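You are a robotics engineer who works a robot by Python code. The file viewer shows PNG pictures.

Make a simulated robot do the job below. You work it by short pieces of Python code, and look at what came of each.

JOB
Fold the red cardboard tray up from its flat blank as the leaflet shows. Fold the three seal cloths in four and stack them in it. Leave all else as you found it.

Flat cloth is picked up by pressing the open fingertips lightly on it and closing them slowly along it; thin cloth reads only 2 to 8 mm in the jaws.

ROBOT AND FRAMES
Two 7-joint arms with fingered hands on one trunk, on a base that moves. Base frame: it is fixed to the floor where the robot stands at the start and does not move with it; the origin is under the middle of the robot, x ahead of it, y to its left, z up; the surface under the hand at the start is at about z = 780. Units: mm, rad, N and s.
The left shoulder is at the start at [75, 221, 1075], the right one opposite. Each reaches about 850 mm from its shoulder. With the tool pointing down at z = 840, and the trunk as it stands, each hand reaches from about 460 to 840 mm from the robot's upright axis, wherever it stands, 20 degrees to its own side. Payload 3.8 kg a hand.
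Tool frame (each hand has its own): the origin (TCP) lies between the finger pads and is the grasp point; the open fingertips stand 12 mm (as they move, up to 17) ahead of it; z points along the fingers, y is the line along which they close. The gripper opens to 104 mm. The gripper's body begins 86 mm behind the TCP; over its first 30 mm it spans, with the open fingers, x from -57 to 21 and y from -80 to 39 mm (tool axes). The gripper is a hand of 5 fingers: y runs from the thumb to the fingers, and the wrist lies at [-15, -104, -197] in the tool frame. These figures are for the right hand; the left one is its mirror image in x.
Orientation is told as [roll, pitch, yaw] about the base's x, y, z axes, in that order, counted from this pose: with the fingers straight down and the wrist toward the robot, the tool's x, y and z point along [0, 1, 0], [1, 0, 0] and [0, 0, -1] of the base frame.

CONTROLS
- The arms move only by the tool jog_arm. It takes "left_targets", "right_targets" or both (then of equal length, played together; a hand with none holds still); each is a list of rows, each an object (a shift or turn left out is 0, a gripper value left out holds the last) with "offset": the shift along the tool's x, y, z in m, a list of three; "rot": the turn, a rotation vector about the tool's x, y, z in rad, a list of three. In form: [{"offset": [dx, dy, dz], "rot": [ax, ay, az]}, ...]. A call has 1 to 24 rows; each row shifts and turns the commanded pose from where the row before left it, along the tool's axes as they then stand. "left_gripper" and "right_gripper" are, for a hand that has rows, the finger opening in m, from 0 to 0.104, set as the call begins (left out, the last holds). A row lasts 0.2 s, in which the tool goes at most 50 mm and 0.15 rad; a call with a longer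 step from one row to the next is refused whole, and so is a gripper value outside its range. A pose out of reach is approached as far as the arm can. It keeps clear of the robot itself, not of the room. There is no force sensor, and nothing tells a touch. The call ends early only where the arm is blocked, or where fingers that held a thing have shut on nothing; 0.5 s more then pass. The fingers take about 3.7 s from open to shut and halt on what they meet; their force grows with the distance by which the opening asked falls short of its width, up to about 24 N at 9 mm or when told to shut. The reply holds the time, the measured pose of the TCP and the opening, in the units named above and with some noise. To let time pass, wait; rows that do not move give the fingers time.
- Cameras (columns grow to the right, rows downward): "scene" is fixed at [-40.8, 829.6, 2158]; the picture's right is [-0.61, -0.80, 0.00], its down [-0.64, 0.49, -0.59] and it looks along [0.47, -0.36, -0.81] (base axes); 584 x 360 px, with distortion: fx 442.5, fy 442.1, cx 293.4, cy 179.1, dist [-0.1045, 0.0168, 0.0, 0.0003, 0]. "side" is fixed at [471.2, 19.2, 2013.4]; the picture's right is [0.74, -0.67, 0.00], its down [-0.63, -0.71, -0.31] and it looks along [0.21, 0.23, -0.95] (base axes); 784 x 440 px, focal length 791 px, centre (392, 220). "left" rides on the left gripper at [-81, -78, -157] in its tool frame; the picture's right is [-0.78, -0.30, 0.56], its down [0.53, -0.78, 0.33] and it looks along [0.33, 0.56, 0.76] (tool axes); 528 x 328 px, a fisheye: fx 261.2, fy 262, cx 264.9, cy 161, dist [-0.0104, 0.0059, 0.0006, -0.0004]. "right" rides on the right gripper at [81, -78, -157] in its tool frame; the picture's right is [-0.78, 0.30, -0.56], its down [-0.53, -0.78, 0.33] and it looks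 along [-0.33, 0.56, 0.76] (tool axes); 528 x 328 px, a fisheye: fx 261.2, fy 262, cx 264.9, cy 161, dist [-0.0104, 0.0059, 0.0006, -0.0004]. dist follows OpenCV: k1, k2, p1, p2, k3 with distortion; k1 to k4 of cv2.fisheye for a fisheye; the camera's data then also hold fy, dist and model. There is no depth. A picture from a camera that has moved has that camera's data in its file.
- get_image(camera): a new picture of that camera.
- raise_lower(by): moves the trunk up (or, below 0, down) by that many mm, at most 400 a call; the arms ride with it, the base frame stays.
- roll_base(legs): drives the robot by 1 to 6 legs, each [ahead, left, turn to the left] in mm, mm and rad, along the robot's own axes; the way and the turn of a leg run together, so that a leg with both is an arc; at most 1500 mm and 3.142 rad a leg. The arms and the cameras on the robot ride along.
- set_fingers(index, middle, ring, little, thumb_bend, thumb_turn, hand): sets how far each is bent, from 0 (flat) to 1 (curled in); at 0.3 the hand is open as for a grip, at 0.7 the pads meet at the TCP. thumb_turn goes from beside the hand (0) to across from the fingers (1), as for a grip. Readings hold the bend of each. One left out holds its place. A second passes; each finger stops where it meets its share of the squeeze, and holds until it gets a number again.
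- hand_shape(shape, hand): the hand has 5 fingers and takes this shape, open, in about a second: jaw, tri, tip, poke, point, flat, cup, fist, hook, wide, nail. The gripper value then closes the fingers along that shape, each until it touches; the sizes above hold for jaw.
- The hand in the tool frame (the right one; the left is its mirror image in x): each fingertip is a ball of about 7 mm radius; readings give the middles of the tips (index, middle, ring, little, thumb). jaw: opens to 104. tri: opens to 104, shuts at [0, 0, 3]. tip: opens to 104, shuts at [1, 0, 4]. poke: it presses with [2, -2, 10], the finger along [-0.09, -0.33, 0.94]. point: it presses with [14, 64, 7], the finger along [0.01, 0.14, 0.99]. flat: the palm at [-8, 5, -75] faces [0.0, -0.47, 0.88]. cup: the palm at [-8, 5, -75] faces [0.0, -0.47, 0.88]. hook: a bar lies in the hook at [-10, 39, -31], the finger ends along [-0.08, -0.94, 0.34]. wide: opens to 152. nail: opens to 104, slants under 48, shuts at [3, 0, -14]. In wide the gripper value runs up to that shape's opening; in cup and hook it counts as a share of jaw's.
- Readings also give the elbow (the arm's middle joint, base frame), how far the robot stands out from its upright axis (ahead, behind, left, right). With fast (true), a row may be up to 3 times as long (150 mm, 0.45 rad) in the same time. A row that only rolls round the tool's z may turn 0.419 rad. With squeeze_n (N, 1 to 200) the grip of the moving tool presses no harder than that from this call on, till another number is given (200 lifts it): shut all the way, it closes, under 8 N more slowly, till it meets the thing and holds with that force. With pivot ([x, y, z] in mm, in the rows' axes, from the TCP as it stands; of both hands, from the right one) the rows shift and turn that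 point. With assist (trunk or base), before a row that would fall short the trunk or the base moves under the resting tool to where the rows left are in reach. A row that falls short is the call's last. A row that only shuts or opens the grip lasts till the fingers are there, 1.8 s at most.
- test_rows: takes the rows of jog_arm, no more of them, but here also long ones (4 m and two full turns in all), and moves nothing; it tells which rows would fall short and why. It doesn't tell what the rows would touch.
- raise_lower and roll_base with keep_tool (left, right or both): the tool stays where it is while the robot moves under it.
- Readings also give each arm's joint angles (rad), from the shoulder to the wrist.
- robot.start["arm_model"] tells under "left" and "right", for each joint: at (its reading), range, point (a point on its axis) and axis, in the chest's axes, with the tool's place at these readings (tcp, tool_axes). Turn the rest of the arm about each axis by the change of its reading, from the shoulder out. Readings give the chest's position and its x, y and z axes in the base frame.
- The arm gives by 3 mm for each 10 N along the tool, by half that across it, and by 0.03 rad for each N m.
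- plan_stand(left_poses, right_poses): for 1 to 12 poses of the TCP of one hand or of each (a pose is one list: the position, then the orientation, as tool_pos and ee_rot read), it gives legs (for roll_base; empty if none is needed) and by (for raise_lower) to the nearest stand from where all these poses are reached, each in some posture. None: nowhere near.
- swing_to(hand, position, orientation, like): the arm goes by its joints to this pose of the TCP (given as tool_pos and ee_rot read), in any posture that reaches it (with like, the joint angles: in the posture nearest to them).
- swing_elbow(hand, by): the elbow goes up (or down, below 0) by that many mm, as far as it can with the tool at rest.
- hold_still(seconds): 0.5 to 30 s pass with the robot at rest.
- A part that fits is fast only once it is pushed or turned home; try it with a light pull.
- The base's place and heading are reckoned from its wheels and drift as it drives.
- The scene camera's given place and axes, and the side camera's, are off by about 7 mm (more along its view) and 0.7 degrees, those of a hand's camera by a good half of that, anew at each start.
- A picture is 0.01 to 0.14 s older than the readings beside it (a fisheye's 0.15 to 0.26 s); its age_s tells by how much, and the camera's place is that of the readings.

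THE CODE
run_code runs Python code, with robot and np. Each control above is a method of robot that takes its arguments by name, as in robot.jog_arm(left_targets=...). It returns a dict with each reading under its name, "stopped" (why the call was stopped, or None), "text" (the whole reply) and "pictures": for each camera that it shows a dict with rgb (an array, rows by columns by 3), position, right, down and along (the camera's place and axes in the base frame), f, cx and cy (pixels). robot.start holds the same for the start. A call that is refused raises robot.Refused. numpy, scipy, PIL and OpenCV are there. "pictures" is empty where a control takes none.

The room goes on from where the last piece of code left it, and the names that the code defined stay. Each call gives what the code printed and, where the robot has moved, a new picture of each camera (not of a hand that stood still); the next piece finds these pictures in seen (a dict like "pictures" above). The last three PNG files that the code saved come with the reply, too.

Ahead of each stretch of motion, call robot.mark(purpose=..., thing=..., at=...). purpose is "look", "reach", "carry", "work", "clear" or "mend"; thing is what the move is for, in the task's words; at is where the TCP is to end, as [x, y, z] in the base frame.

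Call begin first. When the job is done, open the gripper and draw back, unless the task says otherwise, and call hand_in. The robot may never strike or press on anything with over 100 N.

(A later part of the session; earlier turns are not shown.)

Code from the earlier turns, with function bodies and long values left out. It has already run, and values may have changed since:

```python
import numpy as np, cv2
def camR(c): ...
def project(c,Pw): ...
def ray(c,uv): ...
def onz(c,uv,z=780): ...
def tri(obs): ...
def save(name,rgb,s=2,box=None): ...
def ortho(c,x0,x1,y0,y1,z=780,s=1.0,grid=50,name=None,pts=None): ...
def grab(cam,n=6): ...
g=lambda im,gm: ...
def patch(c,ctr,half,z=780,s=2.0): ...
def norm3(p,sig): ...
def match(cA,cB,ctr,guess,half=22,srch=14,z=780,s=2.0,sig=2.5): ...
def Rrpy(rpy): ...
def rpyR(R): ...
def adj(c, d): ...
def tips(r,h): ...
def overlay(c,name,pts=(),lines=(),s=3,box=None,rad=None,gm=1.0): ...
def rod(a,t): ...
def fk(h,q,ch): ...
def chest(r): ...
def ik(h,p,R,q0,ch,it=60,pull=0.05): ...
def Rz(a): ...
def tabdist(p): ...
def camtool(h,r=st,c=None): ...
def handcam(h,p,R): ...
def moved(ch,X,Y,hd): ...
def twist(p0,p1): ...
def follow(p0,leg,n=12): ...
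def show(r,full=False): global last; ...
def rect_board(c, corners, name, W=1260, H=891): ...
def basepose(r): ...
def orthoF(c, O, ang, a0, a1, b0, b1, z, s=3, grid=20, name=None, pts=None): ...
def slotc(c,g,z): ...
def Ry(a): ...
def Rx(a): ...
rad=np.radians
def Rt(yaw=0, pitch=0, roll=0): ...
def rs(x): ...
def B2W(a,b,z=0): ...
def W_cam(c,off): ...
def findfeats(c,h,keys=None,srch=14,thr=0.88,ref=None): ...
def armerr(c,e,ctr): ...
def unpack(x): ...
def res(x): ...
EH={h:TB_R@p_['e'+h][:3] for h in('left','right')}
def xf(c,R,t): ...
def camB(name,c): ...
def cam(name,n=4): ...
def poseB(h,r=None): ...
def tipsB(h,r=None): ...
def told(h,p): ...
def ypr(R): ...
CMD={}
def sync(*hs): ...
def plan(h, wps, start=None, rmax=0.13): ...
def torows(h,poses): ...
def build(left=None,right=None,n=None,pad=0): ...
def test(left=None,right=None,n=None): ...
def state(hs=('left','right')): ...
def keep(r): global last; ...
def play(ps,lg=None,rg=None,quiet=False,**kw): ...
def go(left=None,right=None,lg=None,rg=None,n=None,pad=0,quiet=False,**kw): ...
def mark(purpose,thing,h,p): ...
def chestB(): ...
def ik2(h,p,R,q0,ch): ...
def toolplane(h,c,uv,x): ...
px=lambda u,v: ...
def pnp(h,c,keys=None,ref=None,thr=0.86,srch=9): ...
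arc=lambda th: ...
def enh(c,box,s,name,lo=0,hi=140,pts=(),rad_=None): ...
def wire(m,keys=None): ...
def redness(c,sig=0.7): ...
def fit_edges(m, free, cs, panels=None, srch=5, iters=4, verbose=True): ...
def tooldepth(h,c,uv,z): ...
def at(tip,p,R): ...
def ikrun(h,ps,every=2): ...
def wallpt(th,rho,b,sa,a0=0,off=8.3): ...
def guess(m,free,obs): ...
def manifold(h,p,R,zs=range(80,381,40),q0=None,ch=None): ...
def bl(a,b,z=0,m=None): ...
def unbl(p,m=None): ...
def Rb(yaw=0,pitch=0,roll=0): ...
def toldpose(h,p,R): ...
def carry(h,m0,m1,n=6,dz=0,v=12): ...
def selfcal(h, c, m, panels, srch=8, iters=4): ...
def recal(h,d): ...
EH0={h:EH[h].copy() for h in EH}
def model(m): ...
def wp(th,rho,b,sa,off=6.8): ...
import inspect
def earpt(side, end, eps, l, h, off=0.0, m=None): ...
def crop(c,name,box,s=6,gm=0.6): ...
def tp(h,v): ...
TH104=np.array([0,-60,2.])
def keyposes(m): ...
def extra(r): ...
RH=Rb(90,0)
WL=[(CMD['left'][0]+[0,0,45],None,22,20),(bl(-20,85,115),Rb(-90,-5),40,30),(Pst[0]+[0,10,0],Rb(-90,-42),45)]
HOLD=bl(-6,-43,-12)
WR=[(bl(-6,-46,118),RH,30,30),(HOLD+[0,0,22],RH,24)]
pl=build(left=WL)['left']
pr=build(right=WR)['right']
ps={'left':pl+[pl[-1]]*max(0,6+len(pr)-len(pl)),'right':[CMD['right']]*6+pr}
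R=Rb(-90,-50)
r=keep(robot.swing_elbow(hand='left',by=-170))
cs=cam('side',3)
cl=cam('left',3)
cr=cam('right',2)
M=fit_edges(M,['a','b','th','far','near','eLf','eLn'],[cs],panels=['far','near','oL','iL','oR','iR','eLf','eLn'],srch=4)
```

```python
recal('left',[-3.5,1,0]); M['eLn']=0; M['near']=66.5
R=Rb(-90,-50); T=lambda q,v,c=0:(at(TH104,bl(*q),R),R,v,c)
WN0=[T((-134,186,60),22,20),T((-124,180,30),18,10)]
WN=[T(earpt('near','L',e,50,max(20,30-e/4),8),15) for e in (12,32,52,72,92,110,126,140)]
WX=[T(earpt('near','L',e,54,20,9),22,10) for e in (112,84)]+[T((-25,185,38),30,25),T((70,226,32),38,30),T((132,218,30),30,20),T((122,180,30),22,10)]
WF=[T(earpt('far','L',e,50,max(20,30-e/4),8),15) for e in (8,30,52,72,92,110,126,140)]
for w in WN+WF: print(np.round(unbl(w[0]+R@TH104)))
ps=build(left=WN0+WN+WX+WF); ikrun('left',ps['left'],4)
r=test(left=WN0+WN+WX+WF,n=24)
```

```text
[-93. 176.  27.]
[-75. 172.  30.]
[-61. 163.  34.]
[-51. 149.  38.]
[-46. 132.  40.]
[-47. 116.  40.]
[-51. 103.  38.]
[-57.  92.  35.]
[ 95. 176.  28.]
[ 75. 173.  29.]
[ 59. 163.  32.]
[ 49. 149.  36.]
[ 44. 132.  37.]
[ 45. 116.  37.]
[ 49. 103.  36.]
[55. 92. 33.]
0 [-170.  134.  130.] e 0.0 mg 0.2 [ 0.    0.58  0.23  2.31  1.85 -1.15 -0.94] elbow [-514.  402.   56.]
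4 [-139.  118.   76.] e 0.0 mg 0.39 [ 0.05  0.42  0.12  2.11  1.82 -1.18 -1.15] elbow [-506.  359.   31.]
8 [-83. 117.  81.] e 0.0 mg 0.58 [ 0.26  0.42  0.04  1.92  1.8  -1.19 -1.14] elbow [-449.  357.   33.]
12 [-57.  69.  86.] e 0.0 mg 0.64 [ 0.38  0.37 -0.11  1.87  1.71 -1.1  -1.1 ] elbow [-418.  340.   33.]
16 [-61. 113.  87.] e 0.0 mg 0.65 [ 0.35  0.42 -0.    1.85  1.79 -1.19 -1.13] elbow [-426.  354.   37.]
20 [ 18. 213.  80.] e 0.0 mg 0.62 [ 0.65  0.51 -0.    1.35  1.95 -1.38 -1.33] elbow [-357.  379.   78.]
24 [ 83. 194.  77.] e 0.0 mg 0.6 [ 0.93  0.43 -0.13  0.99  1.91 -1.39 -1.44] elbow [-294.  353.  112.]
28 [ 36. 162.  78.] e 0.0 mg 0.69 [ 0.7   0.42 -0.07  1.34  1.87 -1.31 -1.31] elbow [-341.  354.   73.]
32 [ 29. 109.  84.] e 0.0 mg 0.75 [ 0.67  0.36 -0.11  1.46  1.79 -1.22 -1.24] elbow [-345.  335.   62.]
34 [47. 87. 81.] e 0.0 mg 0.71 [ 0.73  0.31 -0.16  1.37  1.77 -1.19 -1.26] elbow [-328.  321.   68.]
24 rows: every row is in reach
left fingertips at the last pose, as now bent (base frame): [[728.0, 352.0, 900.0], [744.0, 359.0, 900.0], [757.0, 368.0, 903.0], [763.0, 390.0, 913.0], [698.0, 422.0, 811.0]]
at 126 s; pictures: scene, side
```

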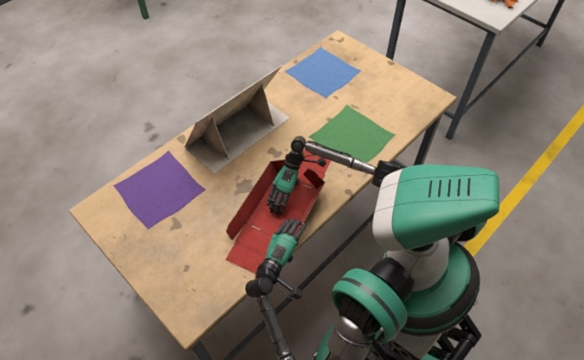

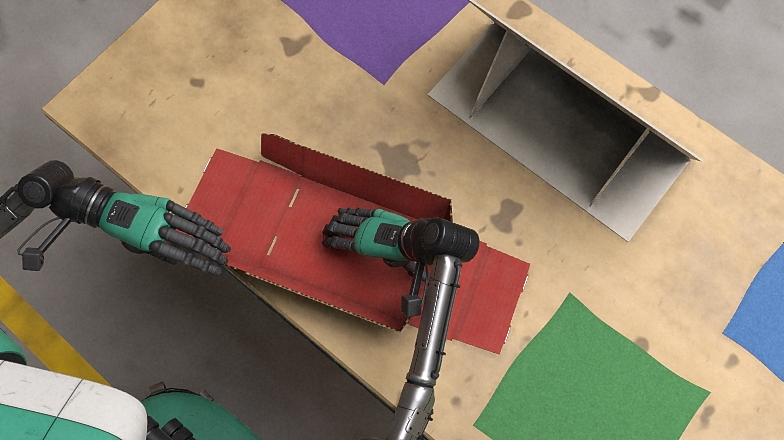

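```python
go(left=WN0,quiet=True)
mark('work','near ear of the red tray, left end','left',WN[-1][0])
go(left=WN[:-1],pad=1); print(last['left_elbow'])
cs=cam('side',2); cr=cam('right',2); cl=cam('left',1)
M1={**M,'eLn':126}
overlay(cs,'a.png',[],wire(M1),s=4,box=(100,100,460,400))
overlay(cr,'b.png',tipsB('left'),wire(M1),s=2)
overlay(cl,'c.png',[],wire(M1),s=2)
```

```text
left p [-57.8  63.9  85.6] ypr [-72.5 -50.2   0.3] err [-0.6 -0.4  0.5] [-0.1 -0.3  0. ] w 94.2 q [ 0.38  0.5  -0.19  1.88  1.82 -0.98 -1.13]
   tips [[-51.6, 25.1, 127.9], [-35.1, 27.8, 128.4], [-20.4, 35.3, 131.8], [-10.3, 56.4, 141.2], [-69.2, 95.7, 41.4]]
[211.0, 584.0, 824.0]
at 134 s; pictures: scene, left, side, a.png, b.png, c.png
```

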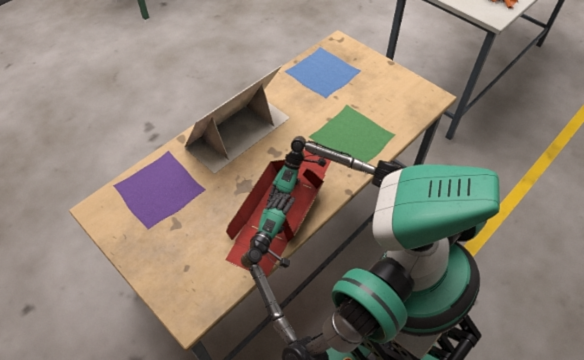

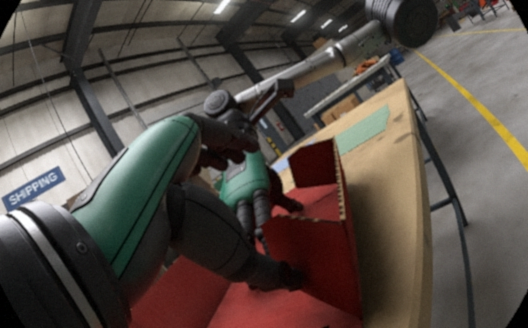

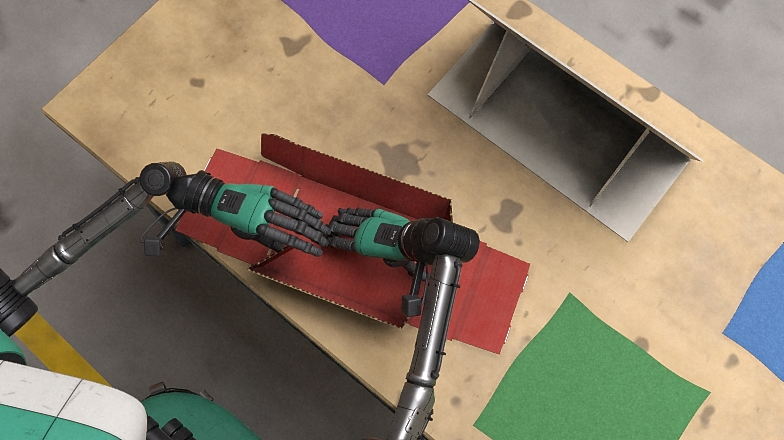

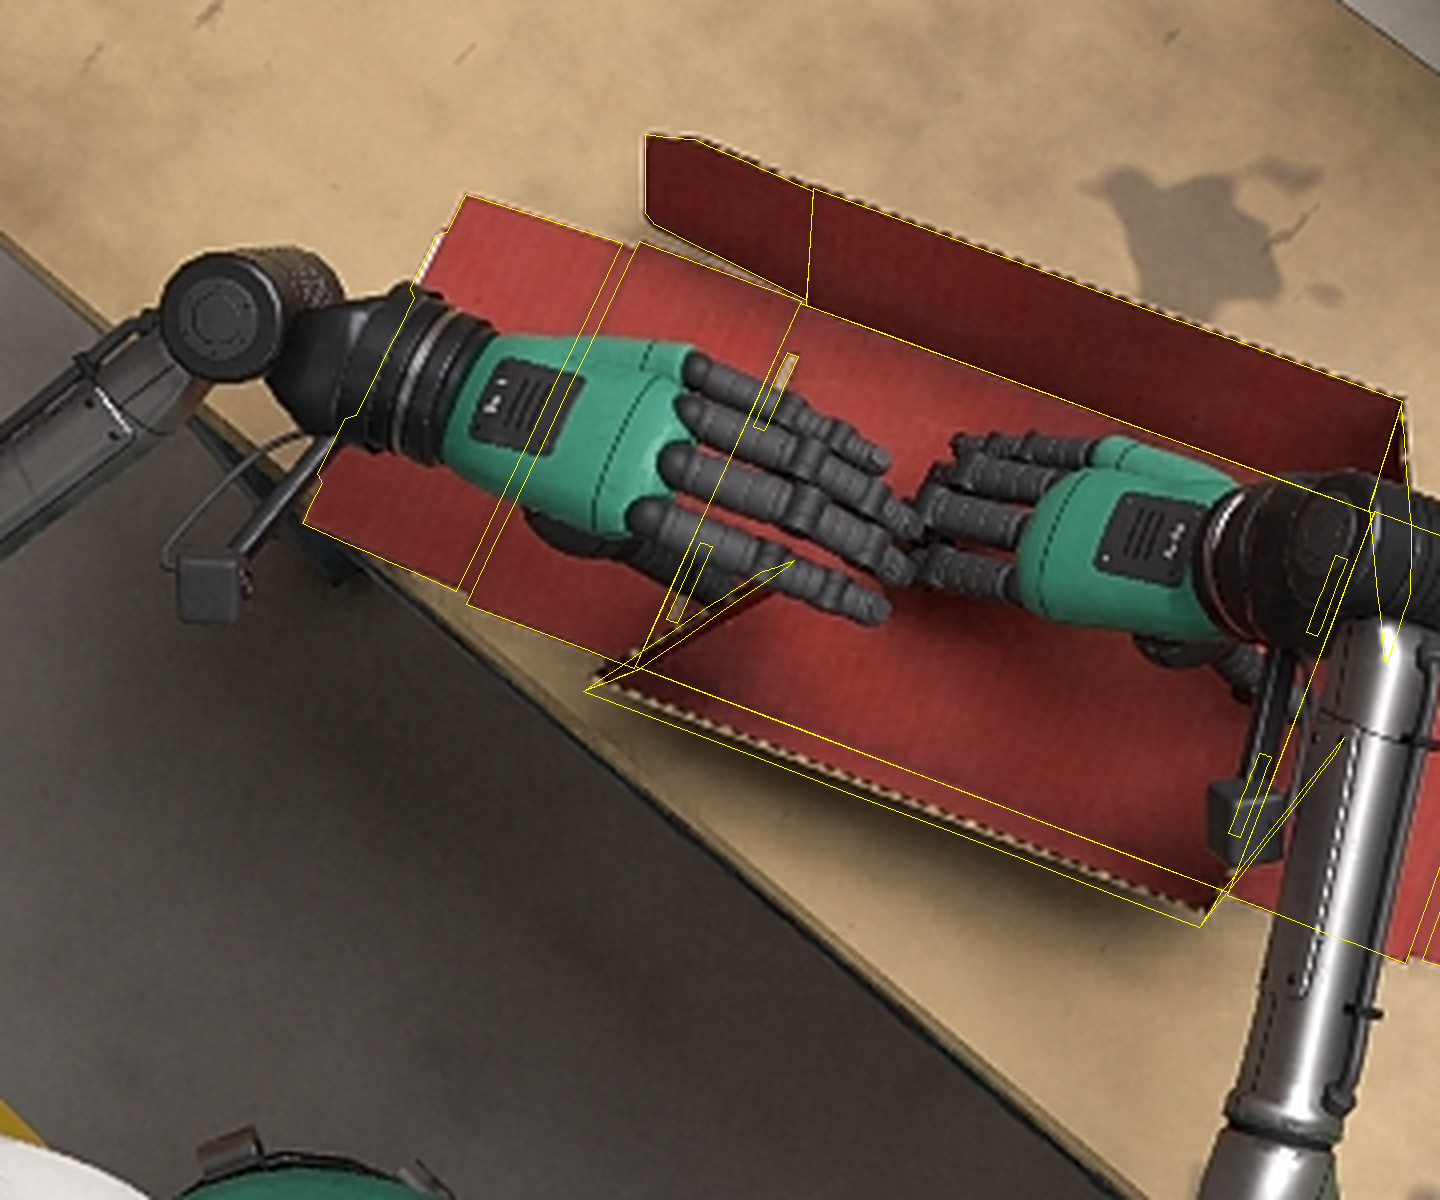

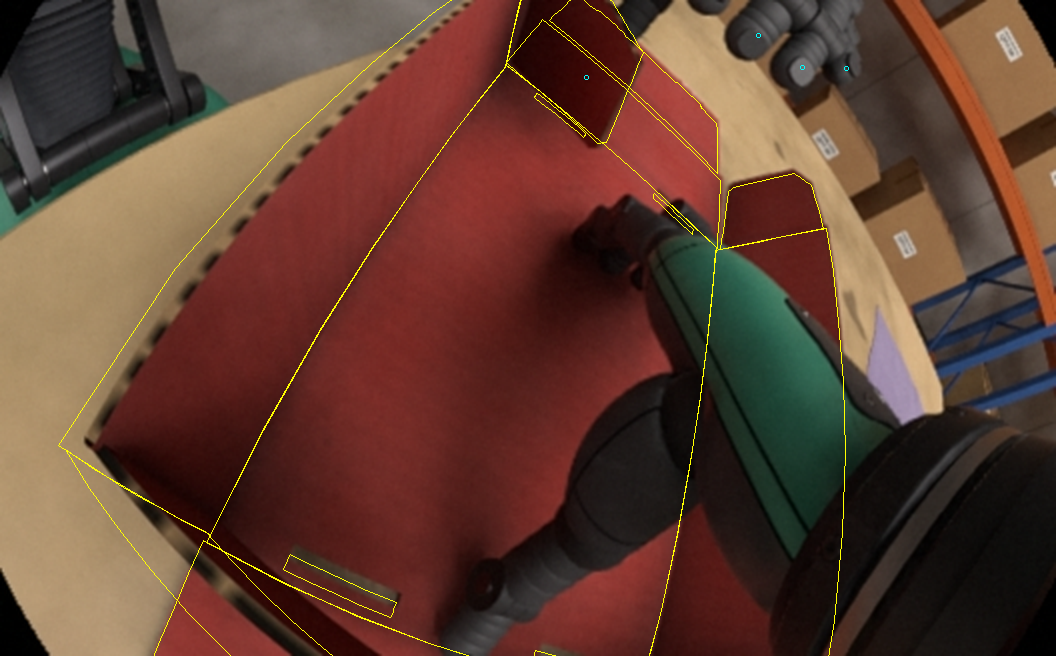

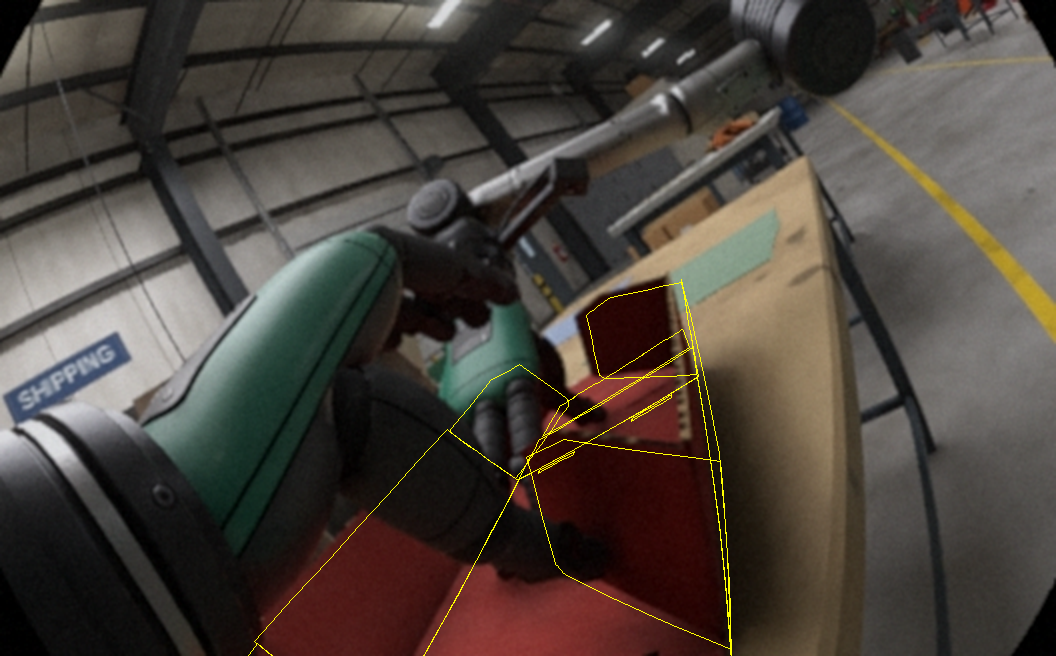

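```python
go(left=[T(earpt('near','L',143,50,20,8,{**M,'near':72}),10)],quiet=True)
mark('reach','far ear of the red tray, left end','left',WX[-1][0])
go(left=WX,quiet=True)
c0=cam('side',1)
mark('work','far ear of the red tray, left end','left',WF[-1][0])
go(left=WF[:-1],pad=1); print(last['left_elbow']); state(['right'])
cs=cam('side',2); cr=cam('right',2); cl=cam('left',1)
M['eLn']=70; M1={**M,'eLf':126}
overlay(cs,'a.png',[],wire(M1),s=4,box=(100,100,460,400))
overlay(cr,'b.png',tipsB('left'),wire(M1),s=2)
overlay(cl,'c.png',[],wire(M1),s=2)
```

```text
left p [36.4 94.7 84.2] ypr [-72.2 -50.3   0.1] err [-1.5  0.1  1.3] [-0.3 -0.1  0.1] w 91.5 q [ 0.69  0.41 -0.22  1.45  1.87 -1.13 -1.26]
   tips [[42.7, 56.1, 126.6], [59.2, 58.8, 127.1], [74.0, 66.4, 130.4], [84.0, 87.5, 139.7], [25.3, 127.2, 40.0]]
[291.2, 575.0, 847.1]
right p [ 18.6 -23.   -2.7] ypr [107.7  -0.9  -0.4] err [-0.4  2.3  7.3] [ 1.  -0.1  0. ] w 151.3 q [ 1.24  0.21 -0.75  0.98  1.39 -1.61 -1.36]
   tips [[-12.5, 54.1, 12.7], [4.2, 59.4, 11.4], [19.8, 65.5, 15.1], [37.2, 63.3, 35.7], [44.1, -102.4, 10.6]]
at 145 s; pictures: scene, left, side, a.png, b.png, c.png
```

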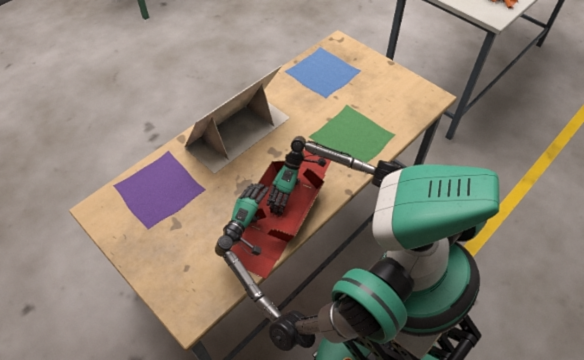

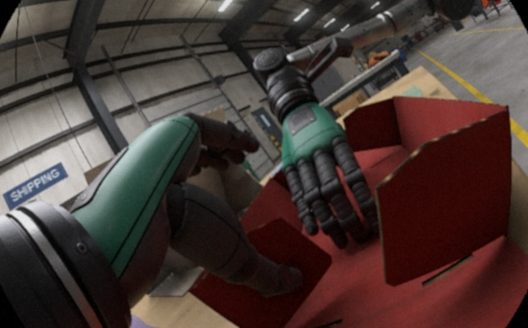

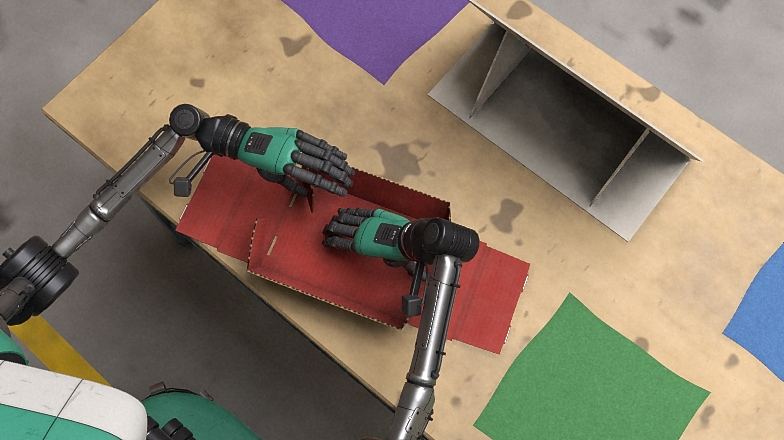

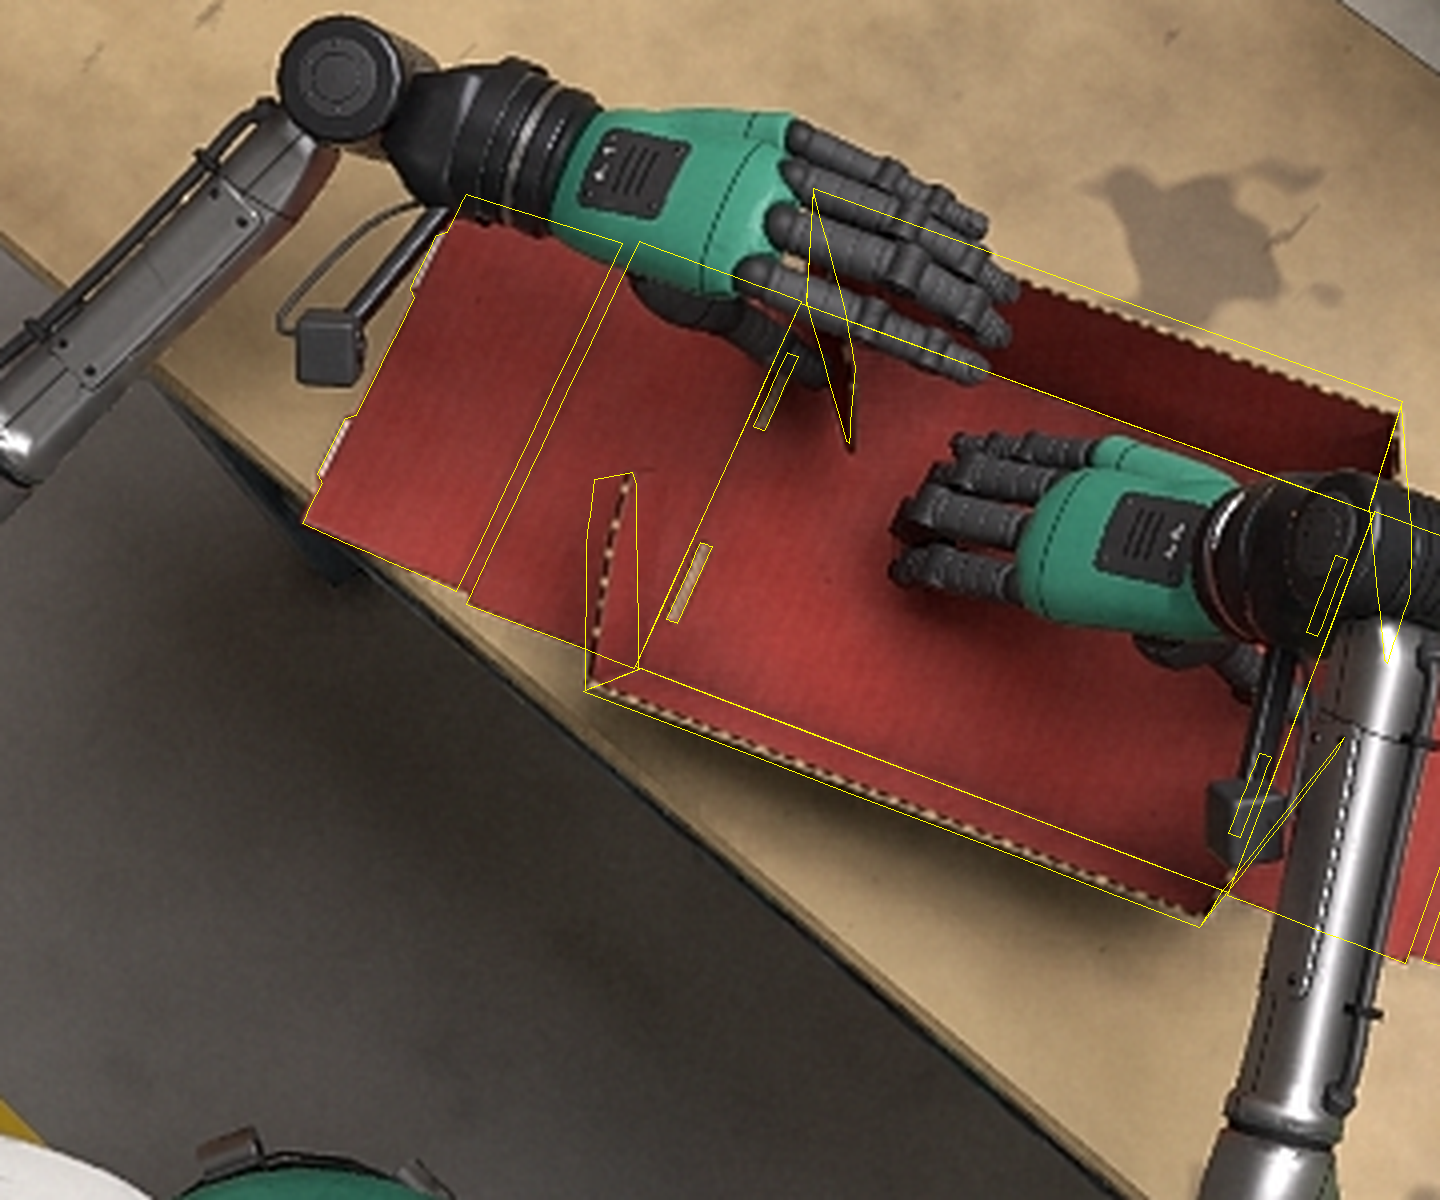

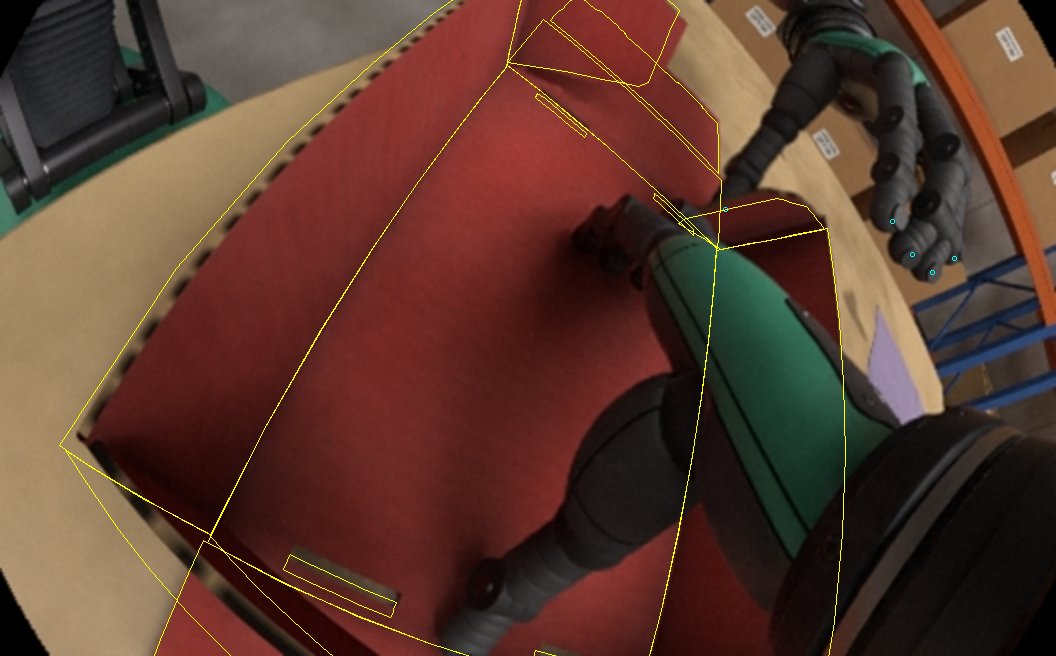

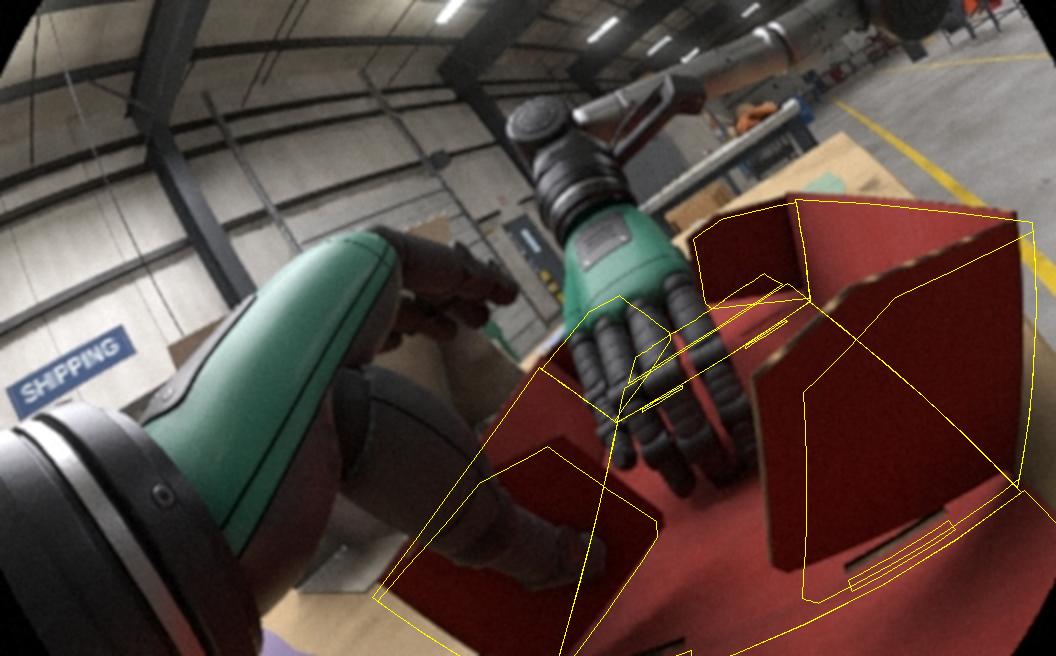

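```python
M['near']=71; M['far']=75; M['eLn']=77
go(left=[T(earpt('far','L',144,50,20,8),10)],quiet=True)
WB=[T(earpt('far','L',e,53,20,9),22,10) for e in (112,84)]+[T((30,170,36),26)]
mark('clear','far ear of the red tray, left end','left',WB[-1][0])
go(left=WB,rg=None,lg=50,quiet=True)
M0=dict(M); piv=bl(-6,-128,0); d=4.6
c=piv+Rz(rad(d))@(np.array([M['a'],M['b'],0])-piv); M2={**M,'a':c[0],'b':c[1],'th':M['th']+d,'eLf':72}
print({k:round(M2[k],1) for k in('a','b','th')},'corner',np.round(bl(-78.7,279.5,0,M2)),'thumb',np.round(bl(-63,266,0,M2)))
R=Rt(M2['th']-90,-50); TH50=np.array([0,-32.6,2.8])
WL=[(at(TH50,bl(-45,300,36,M2),R),R,34,30),(at(TH50,bl(-63,305,-11,M2),R),R,22)]
mark('reach','left end wall of the red tray','left',WL[-1][0])
pl=build(left=WL,pad=1)['left']; pr=build(right=carry('right',M0,M2,n=4,v=3),n=5)['right']
play({'left':pl,'right':pr+[pr[-1]]*(len(pl)-len(pr))})
cs=cam('side',3); cr=cam('right',2); cl=cam('left',2)
M=fit_edges(M2,['a','b','th','far','near'],[cs],panels=['far','near','oL','iL','oR','iR'],srch=7)
overlay(cs,'a.png',tipsB('left'),wire(M),s=4,box=(100,100,460,400))
overlay(cr,'b.png',tipsB('left'),wire(M),s=2)
overlay(cl,'c.png',[],wire(M),s=2)
```

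```text
{'a': np.float64(1.6), 'b': np.float64(14.3), 'th': 22.3} corner [-177.  243.    0.] thumb [-158.  236.    0.]
left p [-166.6  254.9   15.7] ypr [-67.8 -49.9   0.2] err [-1.2 -0.2 -0.1] [ 0.1 -0.1  0.1] w 50.3 q [-0.19  0.54  0.4   1.89  2.13 -1.34 -1.49]
   tips [[-162.7, 231.2, 37.8], [-148.5, 238.0, 38.9], [-133.9, 245.4, 41.3], [-123.6, 259.6, 49.3], [-173.6, 272.6, -11.8]]
right p [ 13.  -25.5  -2.8] ypr [111.6  -0.9  -0.3] err [0.4 2.1 7.2] [ 1.   0.1 -0.8] w 151.3 q [ 1.25  0.2  -0.76  0.97  1.4  -1.64 -1.42]
   tips [[-23.1, 49.4, 12.6], [-9.2, 55.4, 11.5], [8.3, 62.9, 14.9], [25.9, 62.0, 35.5], [43.6, -103.3, 11.4]]
{'a': 11.1, 'b': 17.5, 'th': 17.8, 'far': 73.8, 'near': 70.3, 'tilt': 0, 'eLf': 72, 'eRf': 68, 'eRn': 72, 'eLn': 77} med 0.21 {'far': 70, 'near': 19, 'oL': 20, 'iL': 33, 'oR': 6, 'iR': 50}
at 151 s; pictures: scene, right, left, side, a.png, b.png, c.png
```

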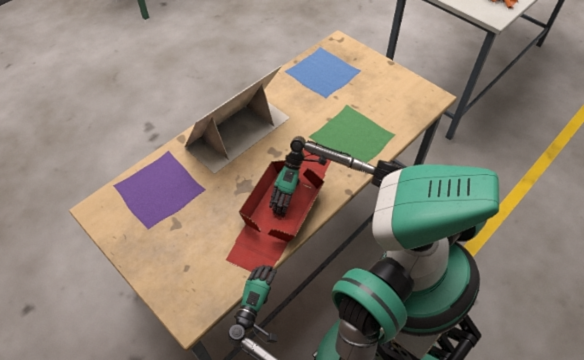

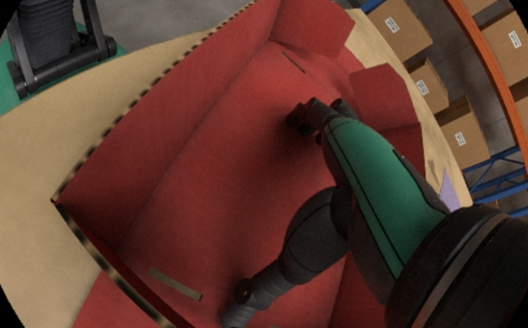

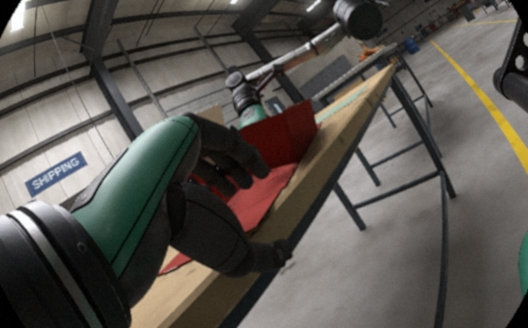

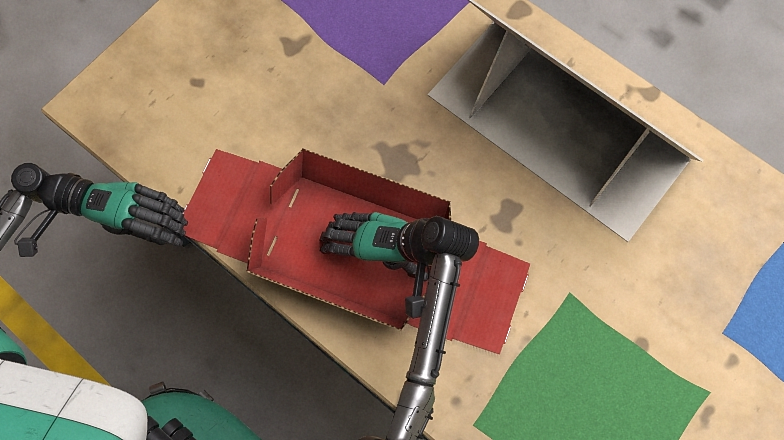

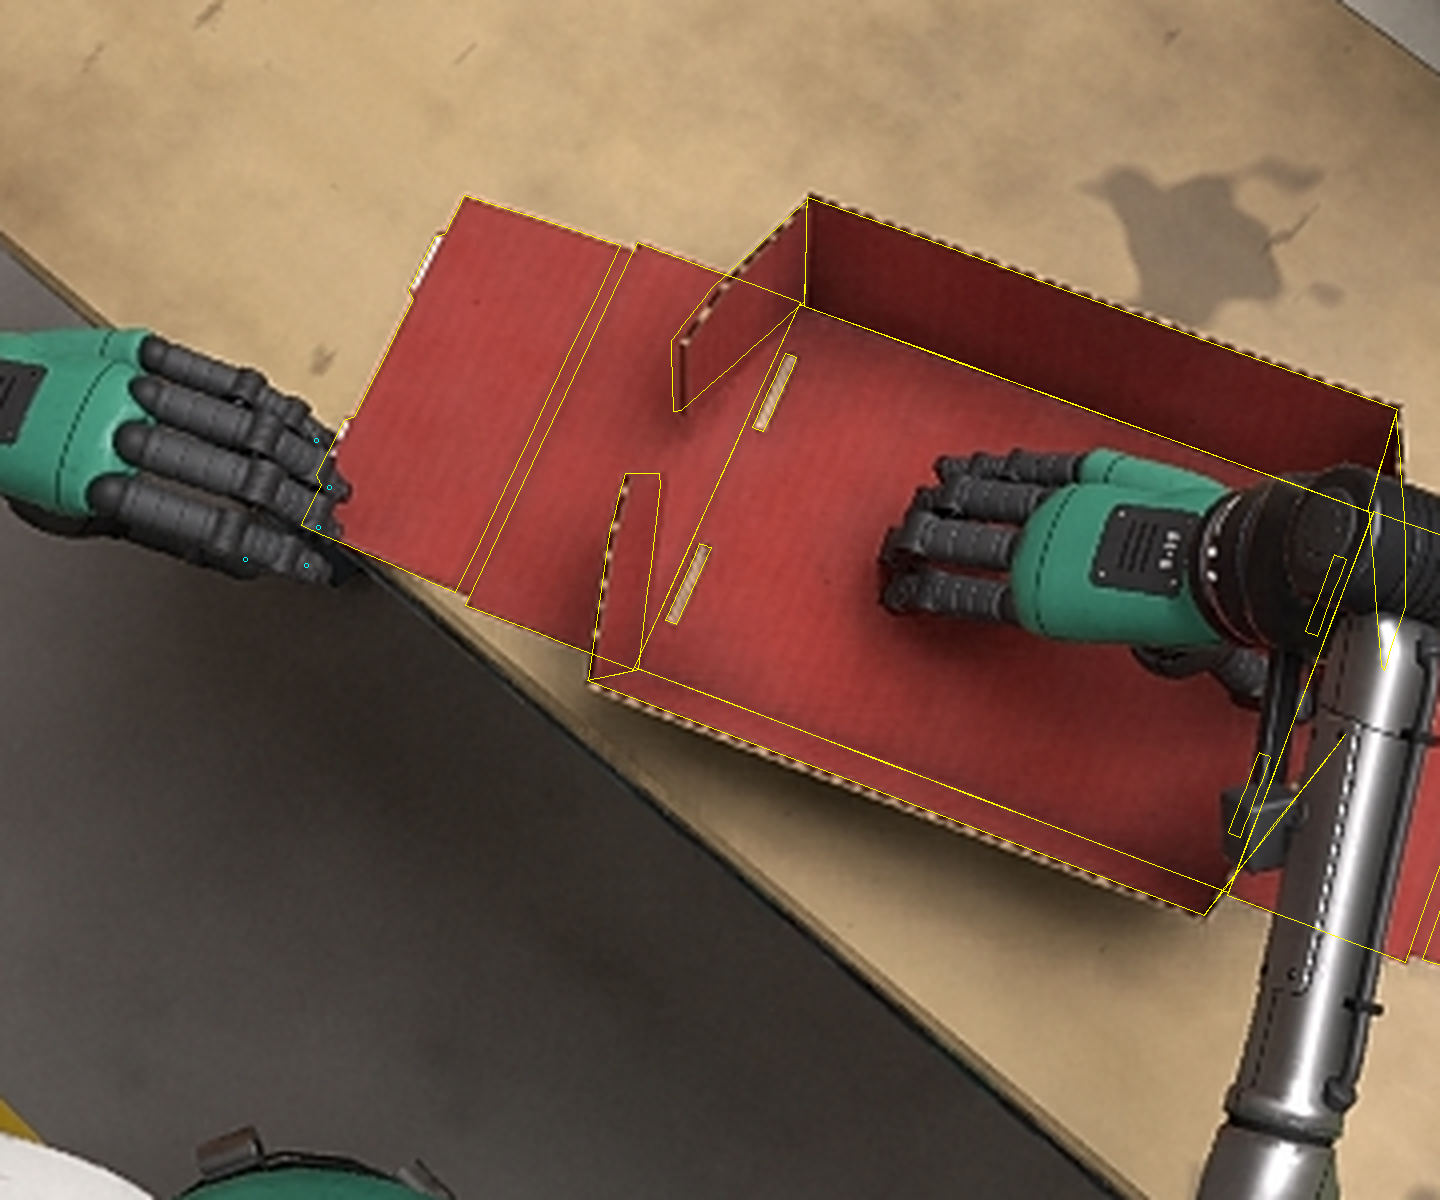

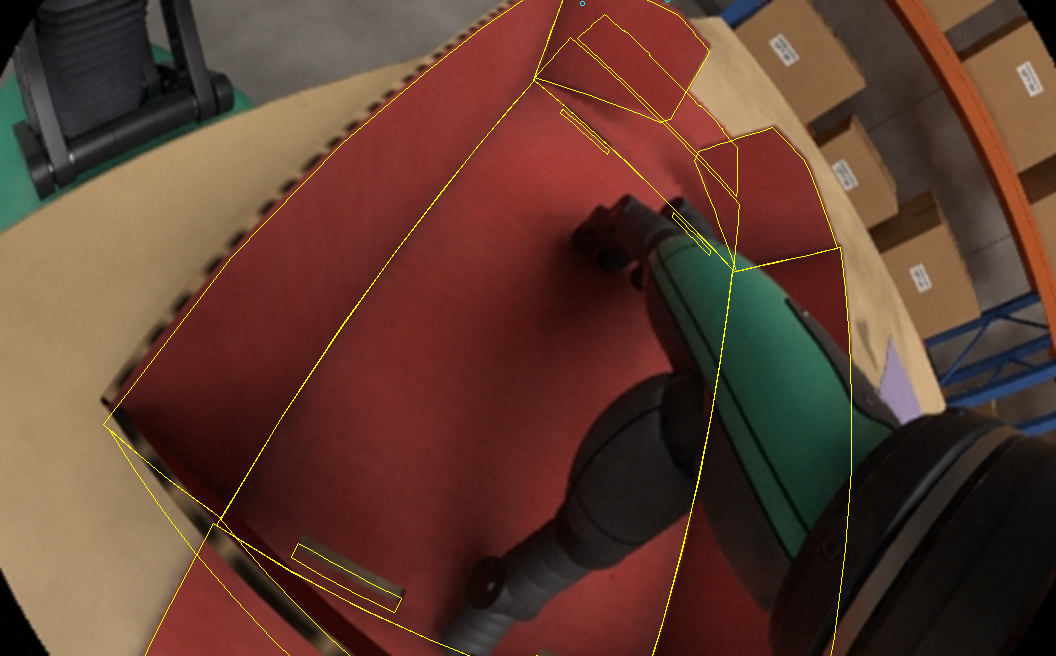

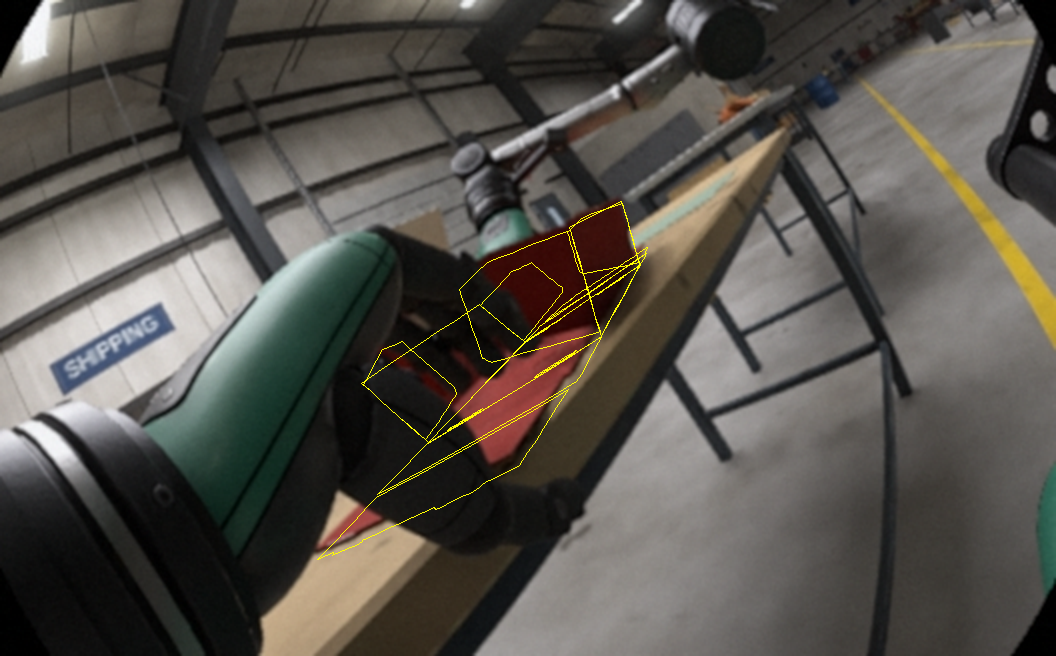

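```python
M0=dict(M); tb=tipsB('right'); piv=(tb[0]+tb[1])/2; piv[2]=0; d=6.0
c=piv+Rz(rad(d))@(np.array([M['a'],M['b'],0])-piv); M2={**M,'a':c[0],'b':c[1],'th':M['th']+d}
print({k:round(float(M2[k]),1) for k in('a','b','th')},'corner',np.round(bl(-78.7,279.5,0,M2)),'thumb now',np.round(unbl(tipsB('left')[4],M2)))
w=carry('right',M0,M2,n=4,v=3); mark('work','blank of the red tray, turned so the flap overhangs','right',w[-1][0])
go(right=w,n=5,pad=1)
cs=cam('side',3); cl=cam('left',2)
M=fit_edges(M2,['a','b','th'],[cs],panels=['far','near','oL','iL','oR','iR'],srch=7)
M=fit_edges(M,['a','b','th','far','near'],[cs],panels=['far','near','oL','iL','oR','iR'],srch=4)
print('corner',np.round(bl(-78.7,279.5,0)),'thumb',np.round(unbl(tipsB('left')[4])))
overlay(cs,'a.png',tipsB('left'),wire(M),s=3,box=(60,100,560,400))
overlay(cl,'c.png',tipsB('left'),wire(M),s=4,box=(140,90,400,328))
```

```text
{'a': 14.6, 'b': 20.6, 'th': 23.8} corner [-170.  244.    0.] thumb now [-70. 307. -12.]
right p [ 20.8 -22.7  -2.7] ypr [117.6  -1.   -0.4] err [-0.   1.4  7.3] [ 1.   0.1 -0.7] w 151.3 q [ 1.32  0.13 -0.78  0.79  1.4  -1.69 -1.57]
   tips [[-23.0, 48.0, 12.8], [-8.0, 55.9, 12.2], [6.8, 64.7, 15.2], [24.4, 65.5, 35.8], [58.5, -98.5, 11.2]]
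{'a': 11.1, 'b': 17.6, 'th': 17.9, 'far': 73.8, 'near': 70.3, 'tilt': 0, 'eLf': 72, 'eRf': 68, 'eRn': 72, 'eLn': 77} med 0.23 {'far': 60, 'near': 20, 'oL': 20, 'iL': 33, 'oR': 7, 'iR': 50}
{'a': 11.2, 'b': 17.5, 'th': 17.9, 'far': 73.9, 'near': 70.3, 'tilt': 0, 'eLf': 72, 'eRf': 68, 'eRn': 72, 'eLn': 77} med 0.24 {'far': 58, 'near': 19, 'oL': 32, 'iL': 34, 'oR': 6, 'iR': 50}
corner [-149.  259.    0.] thumb [-98. 299. -12.]
at 153 s; pictures: scene, right, side, a.png, c.png
```

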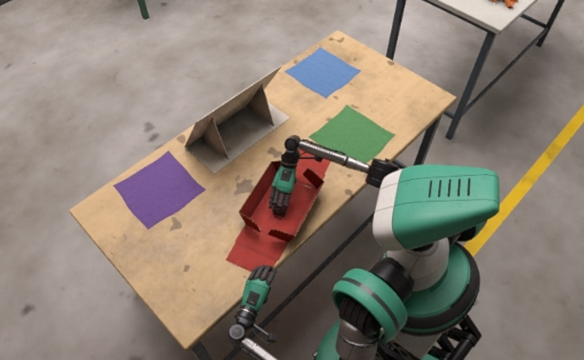

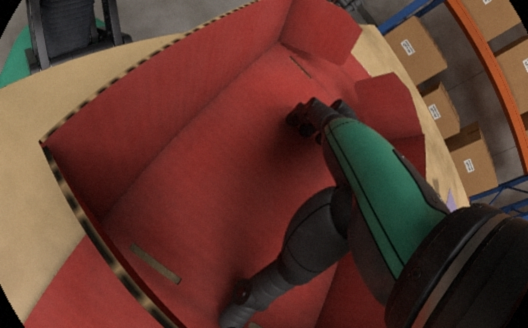

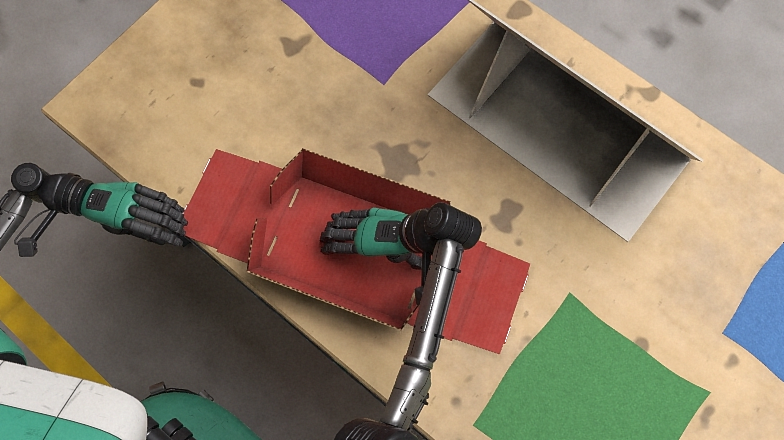

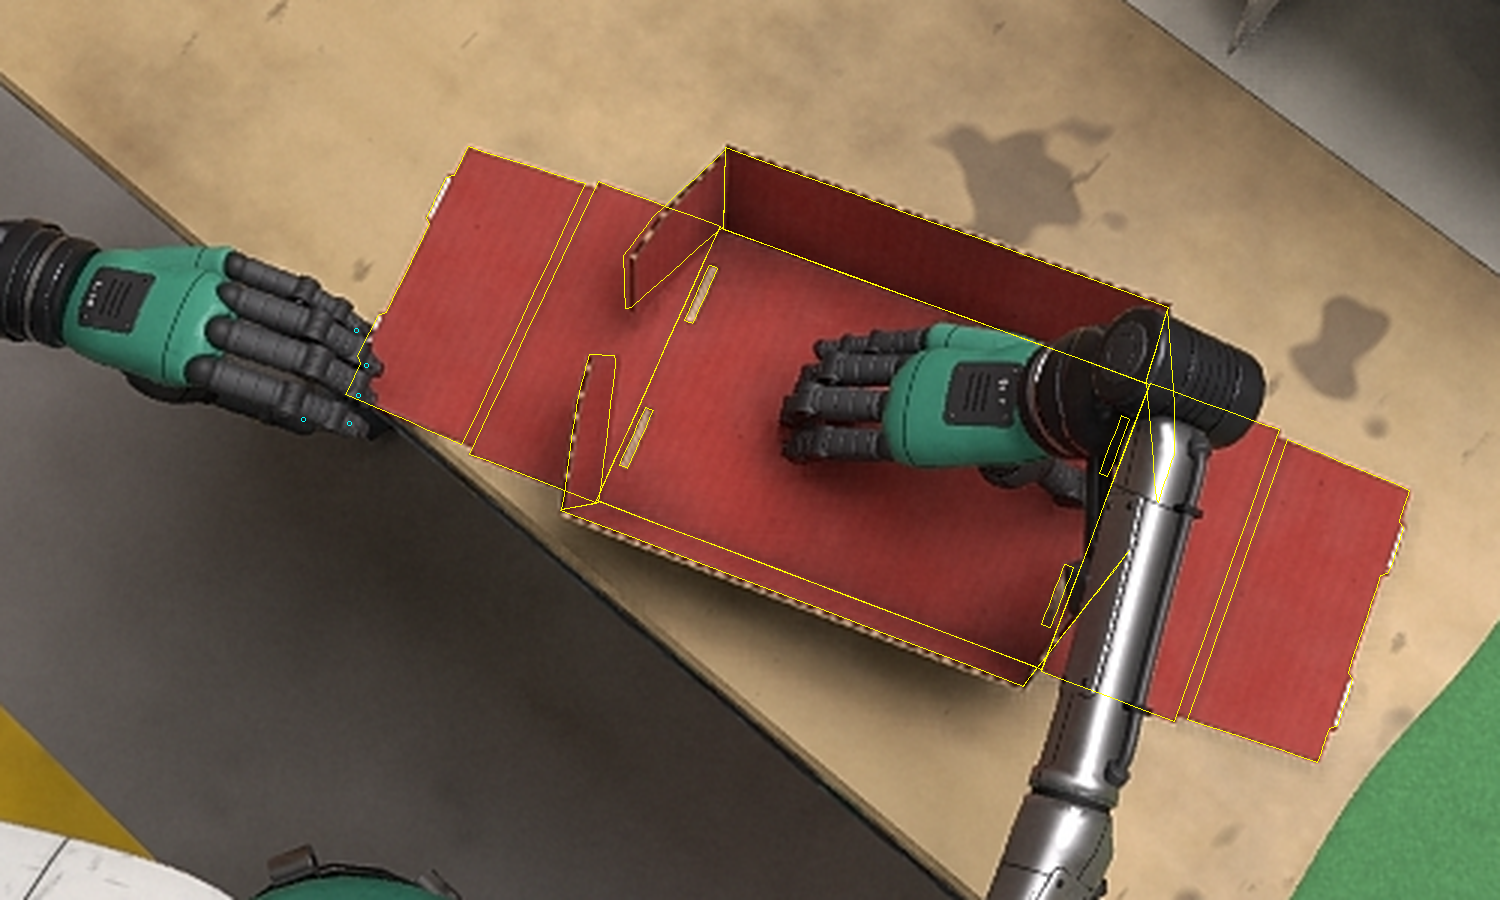

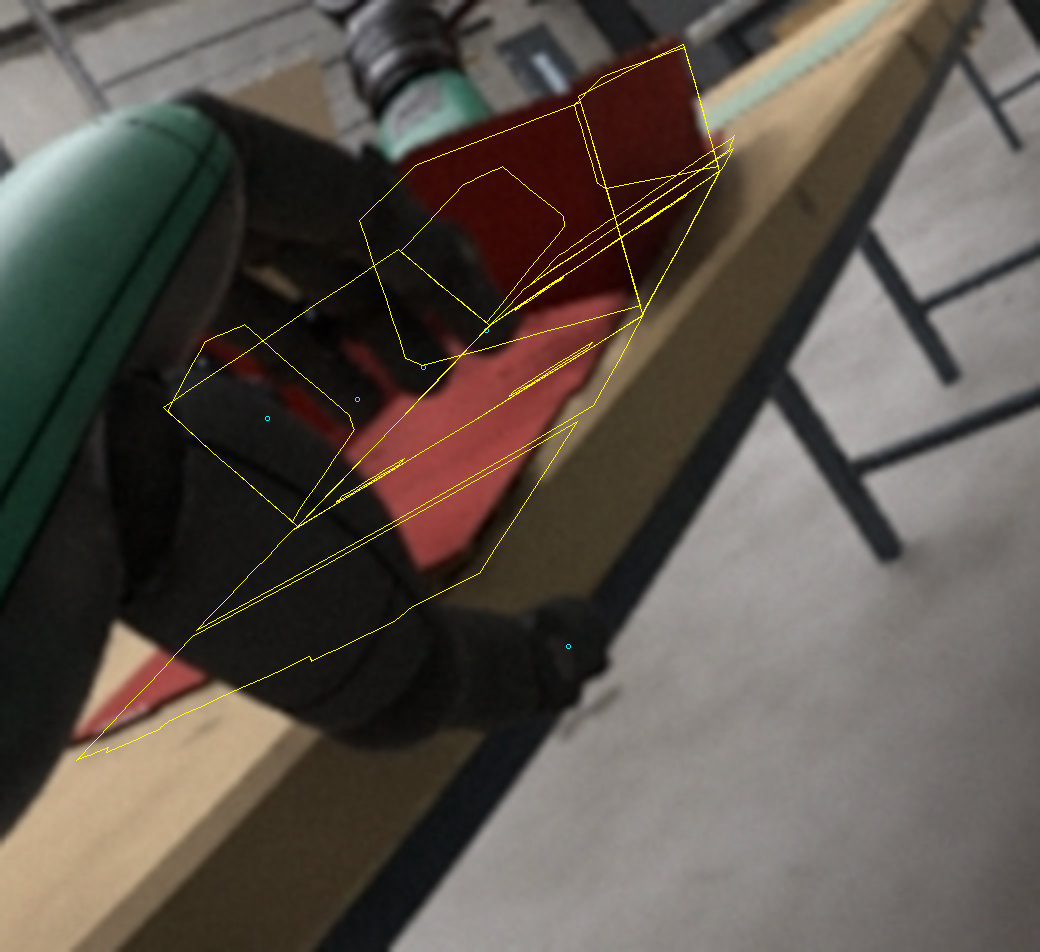

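```python
cl=cam('left',4)
crop(cl,'a.png',(150,90,350,290),6,0.55)
md=model(M)
for k,i in(('iL',10),('iL',1),('iL',11),('oL',2),('oL',3),('near',0),('near',1),('near',2),('near',3)): print(k,i,np.round(md[k][i]),np.round((project(cl,[md[k][i]])[0]+0.5-[150,90])*6))
ortho(cs,-200,-80,180,400,z=0,s=5,name='b.png')
```

```text
iL 10 [-149.  259.    1.] [659. 861.]
iL 1 [  0. 308.   1.] [  55. 1142.]
iL 11 [-131.  191.    1.] [807. 632.]
oL 2 [-132.  184.    1.] [831. 609.]
oL 3 [-109.  113.    1.] [906. 473.]
near 0 [-108.  111.    1.] [905. 472.]
near 1 [-131.  103.   70.] [809. 145.]
near 2 [ -54. -135.   70.] [966.  67.]
near 3 [ -31. -128.    1.] [1020.  258.]
at 153 s; pictures: a.png, b.png
```

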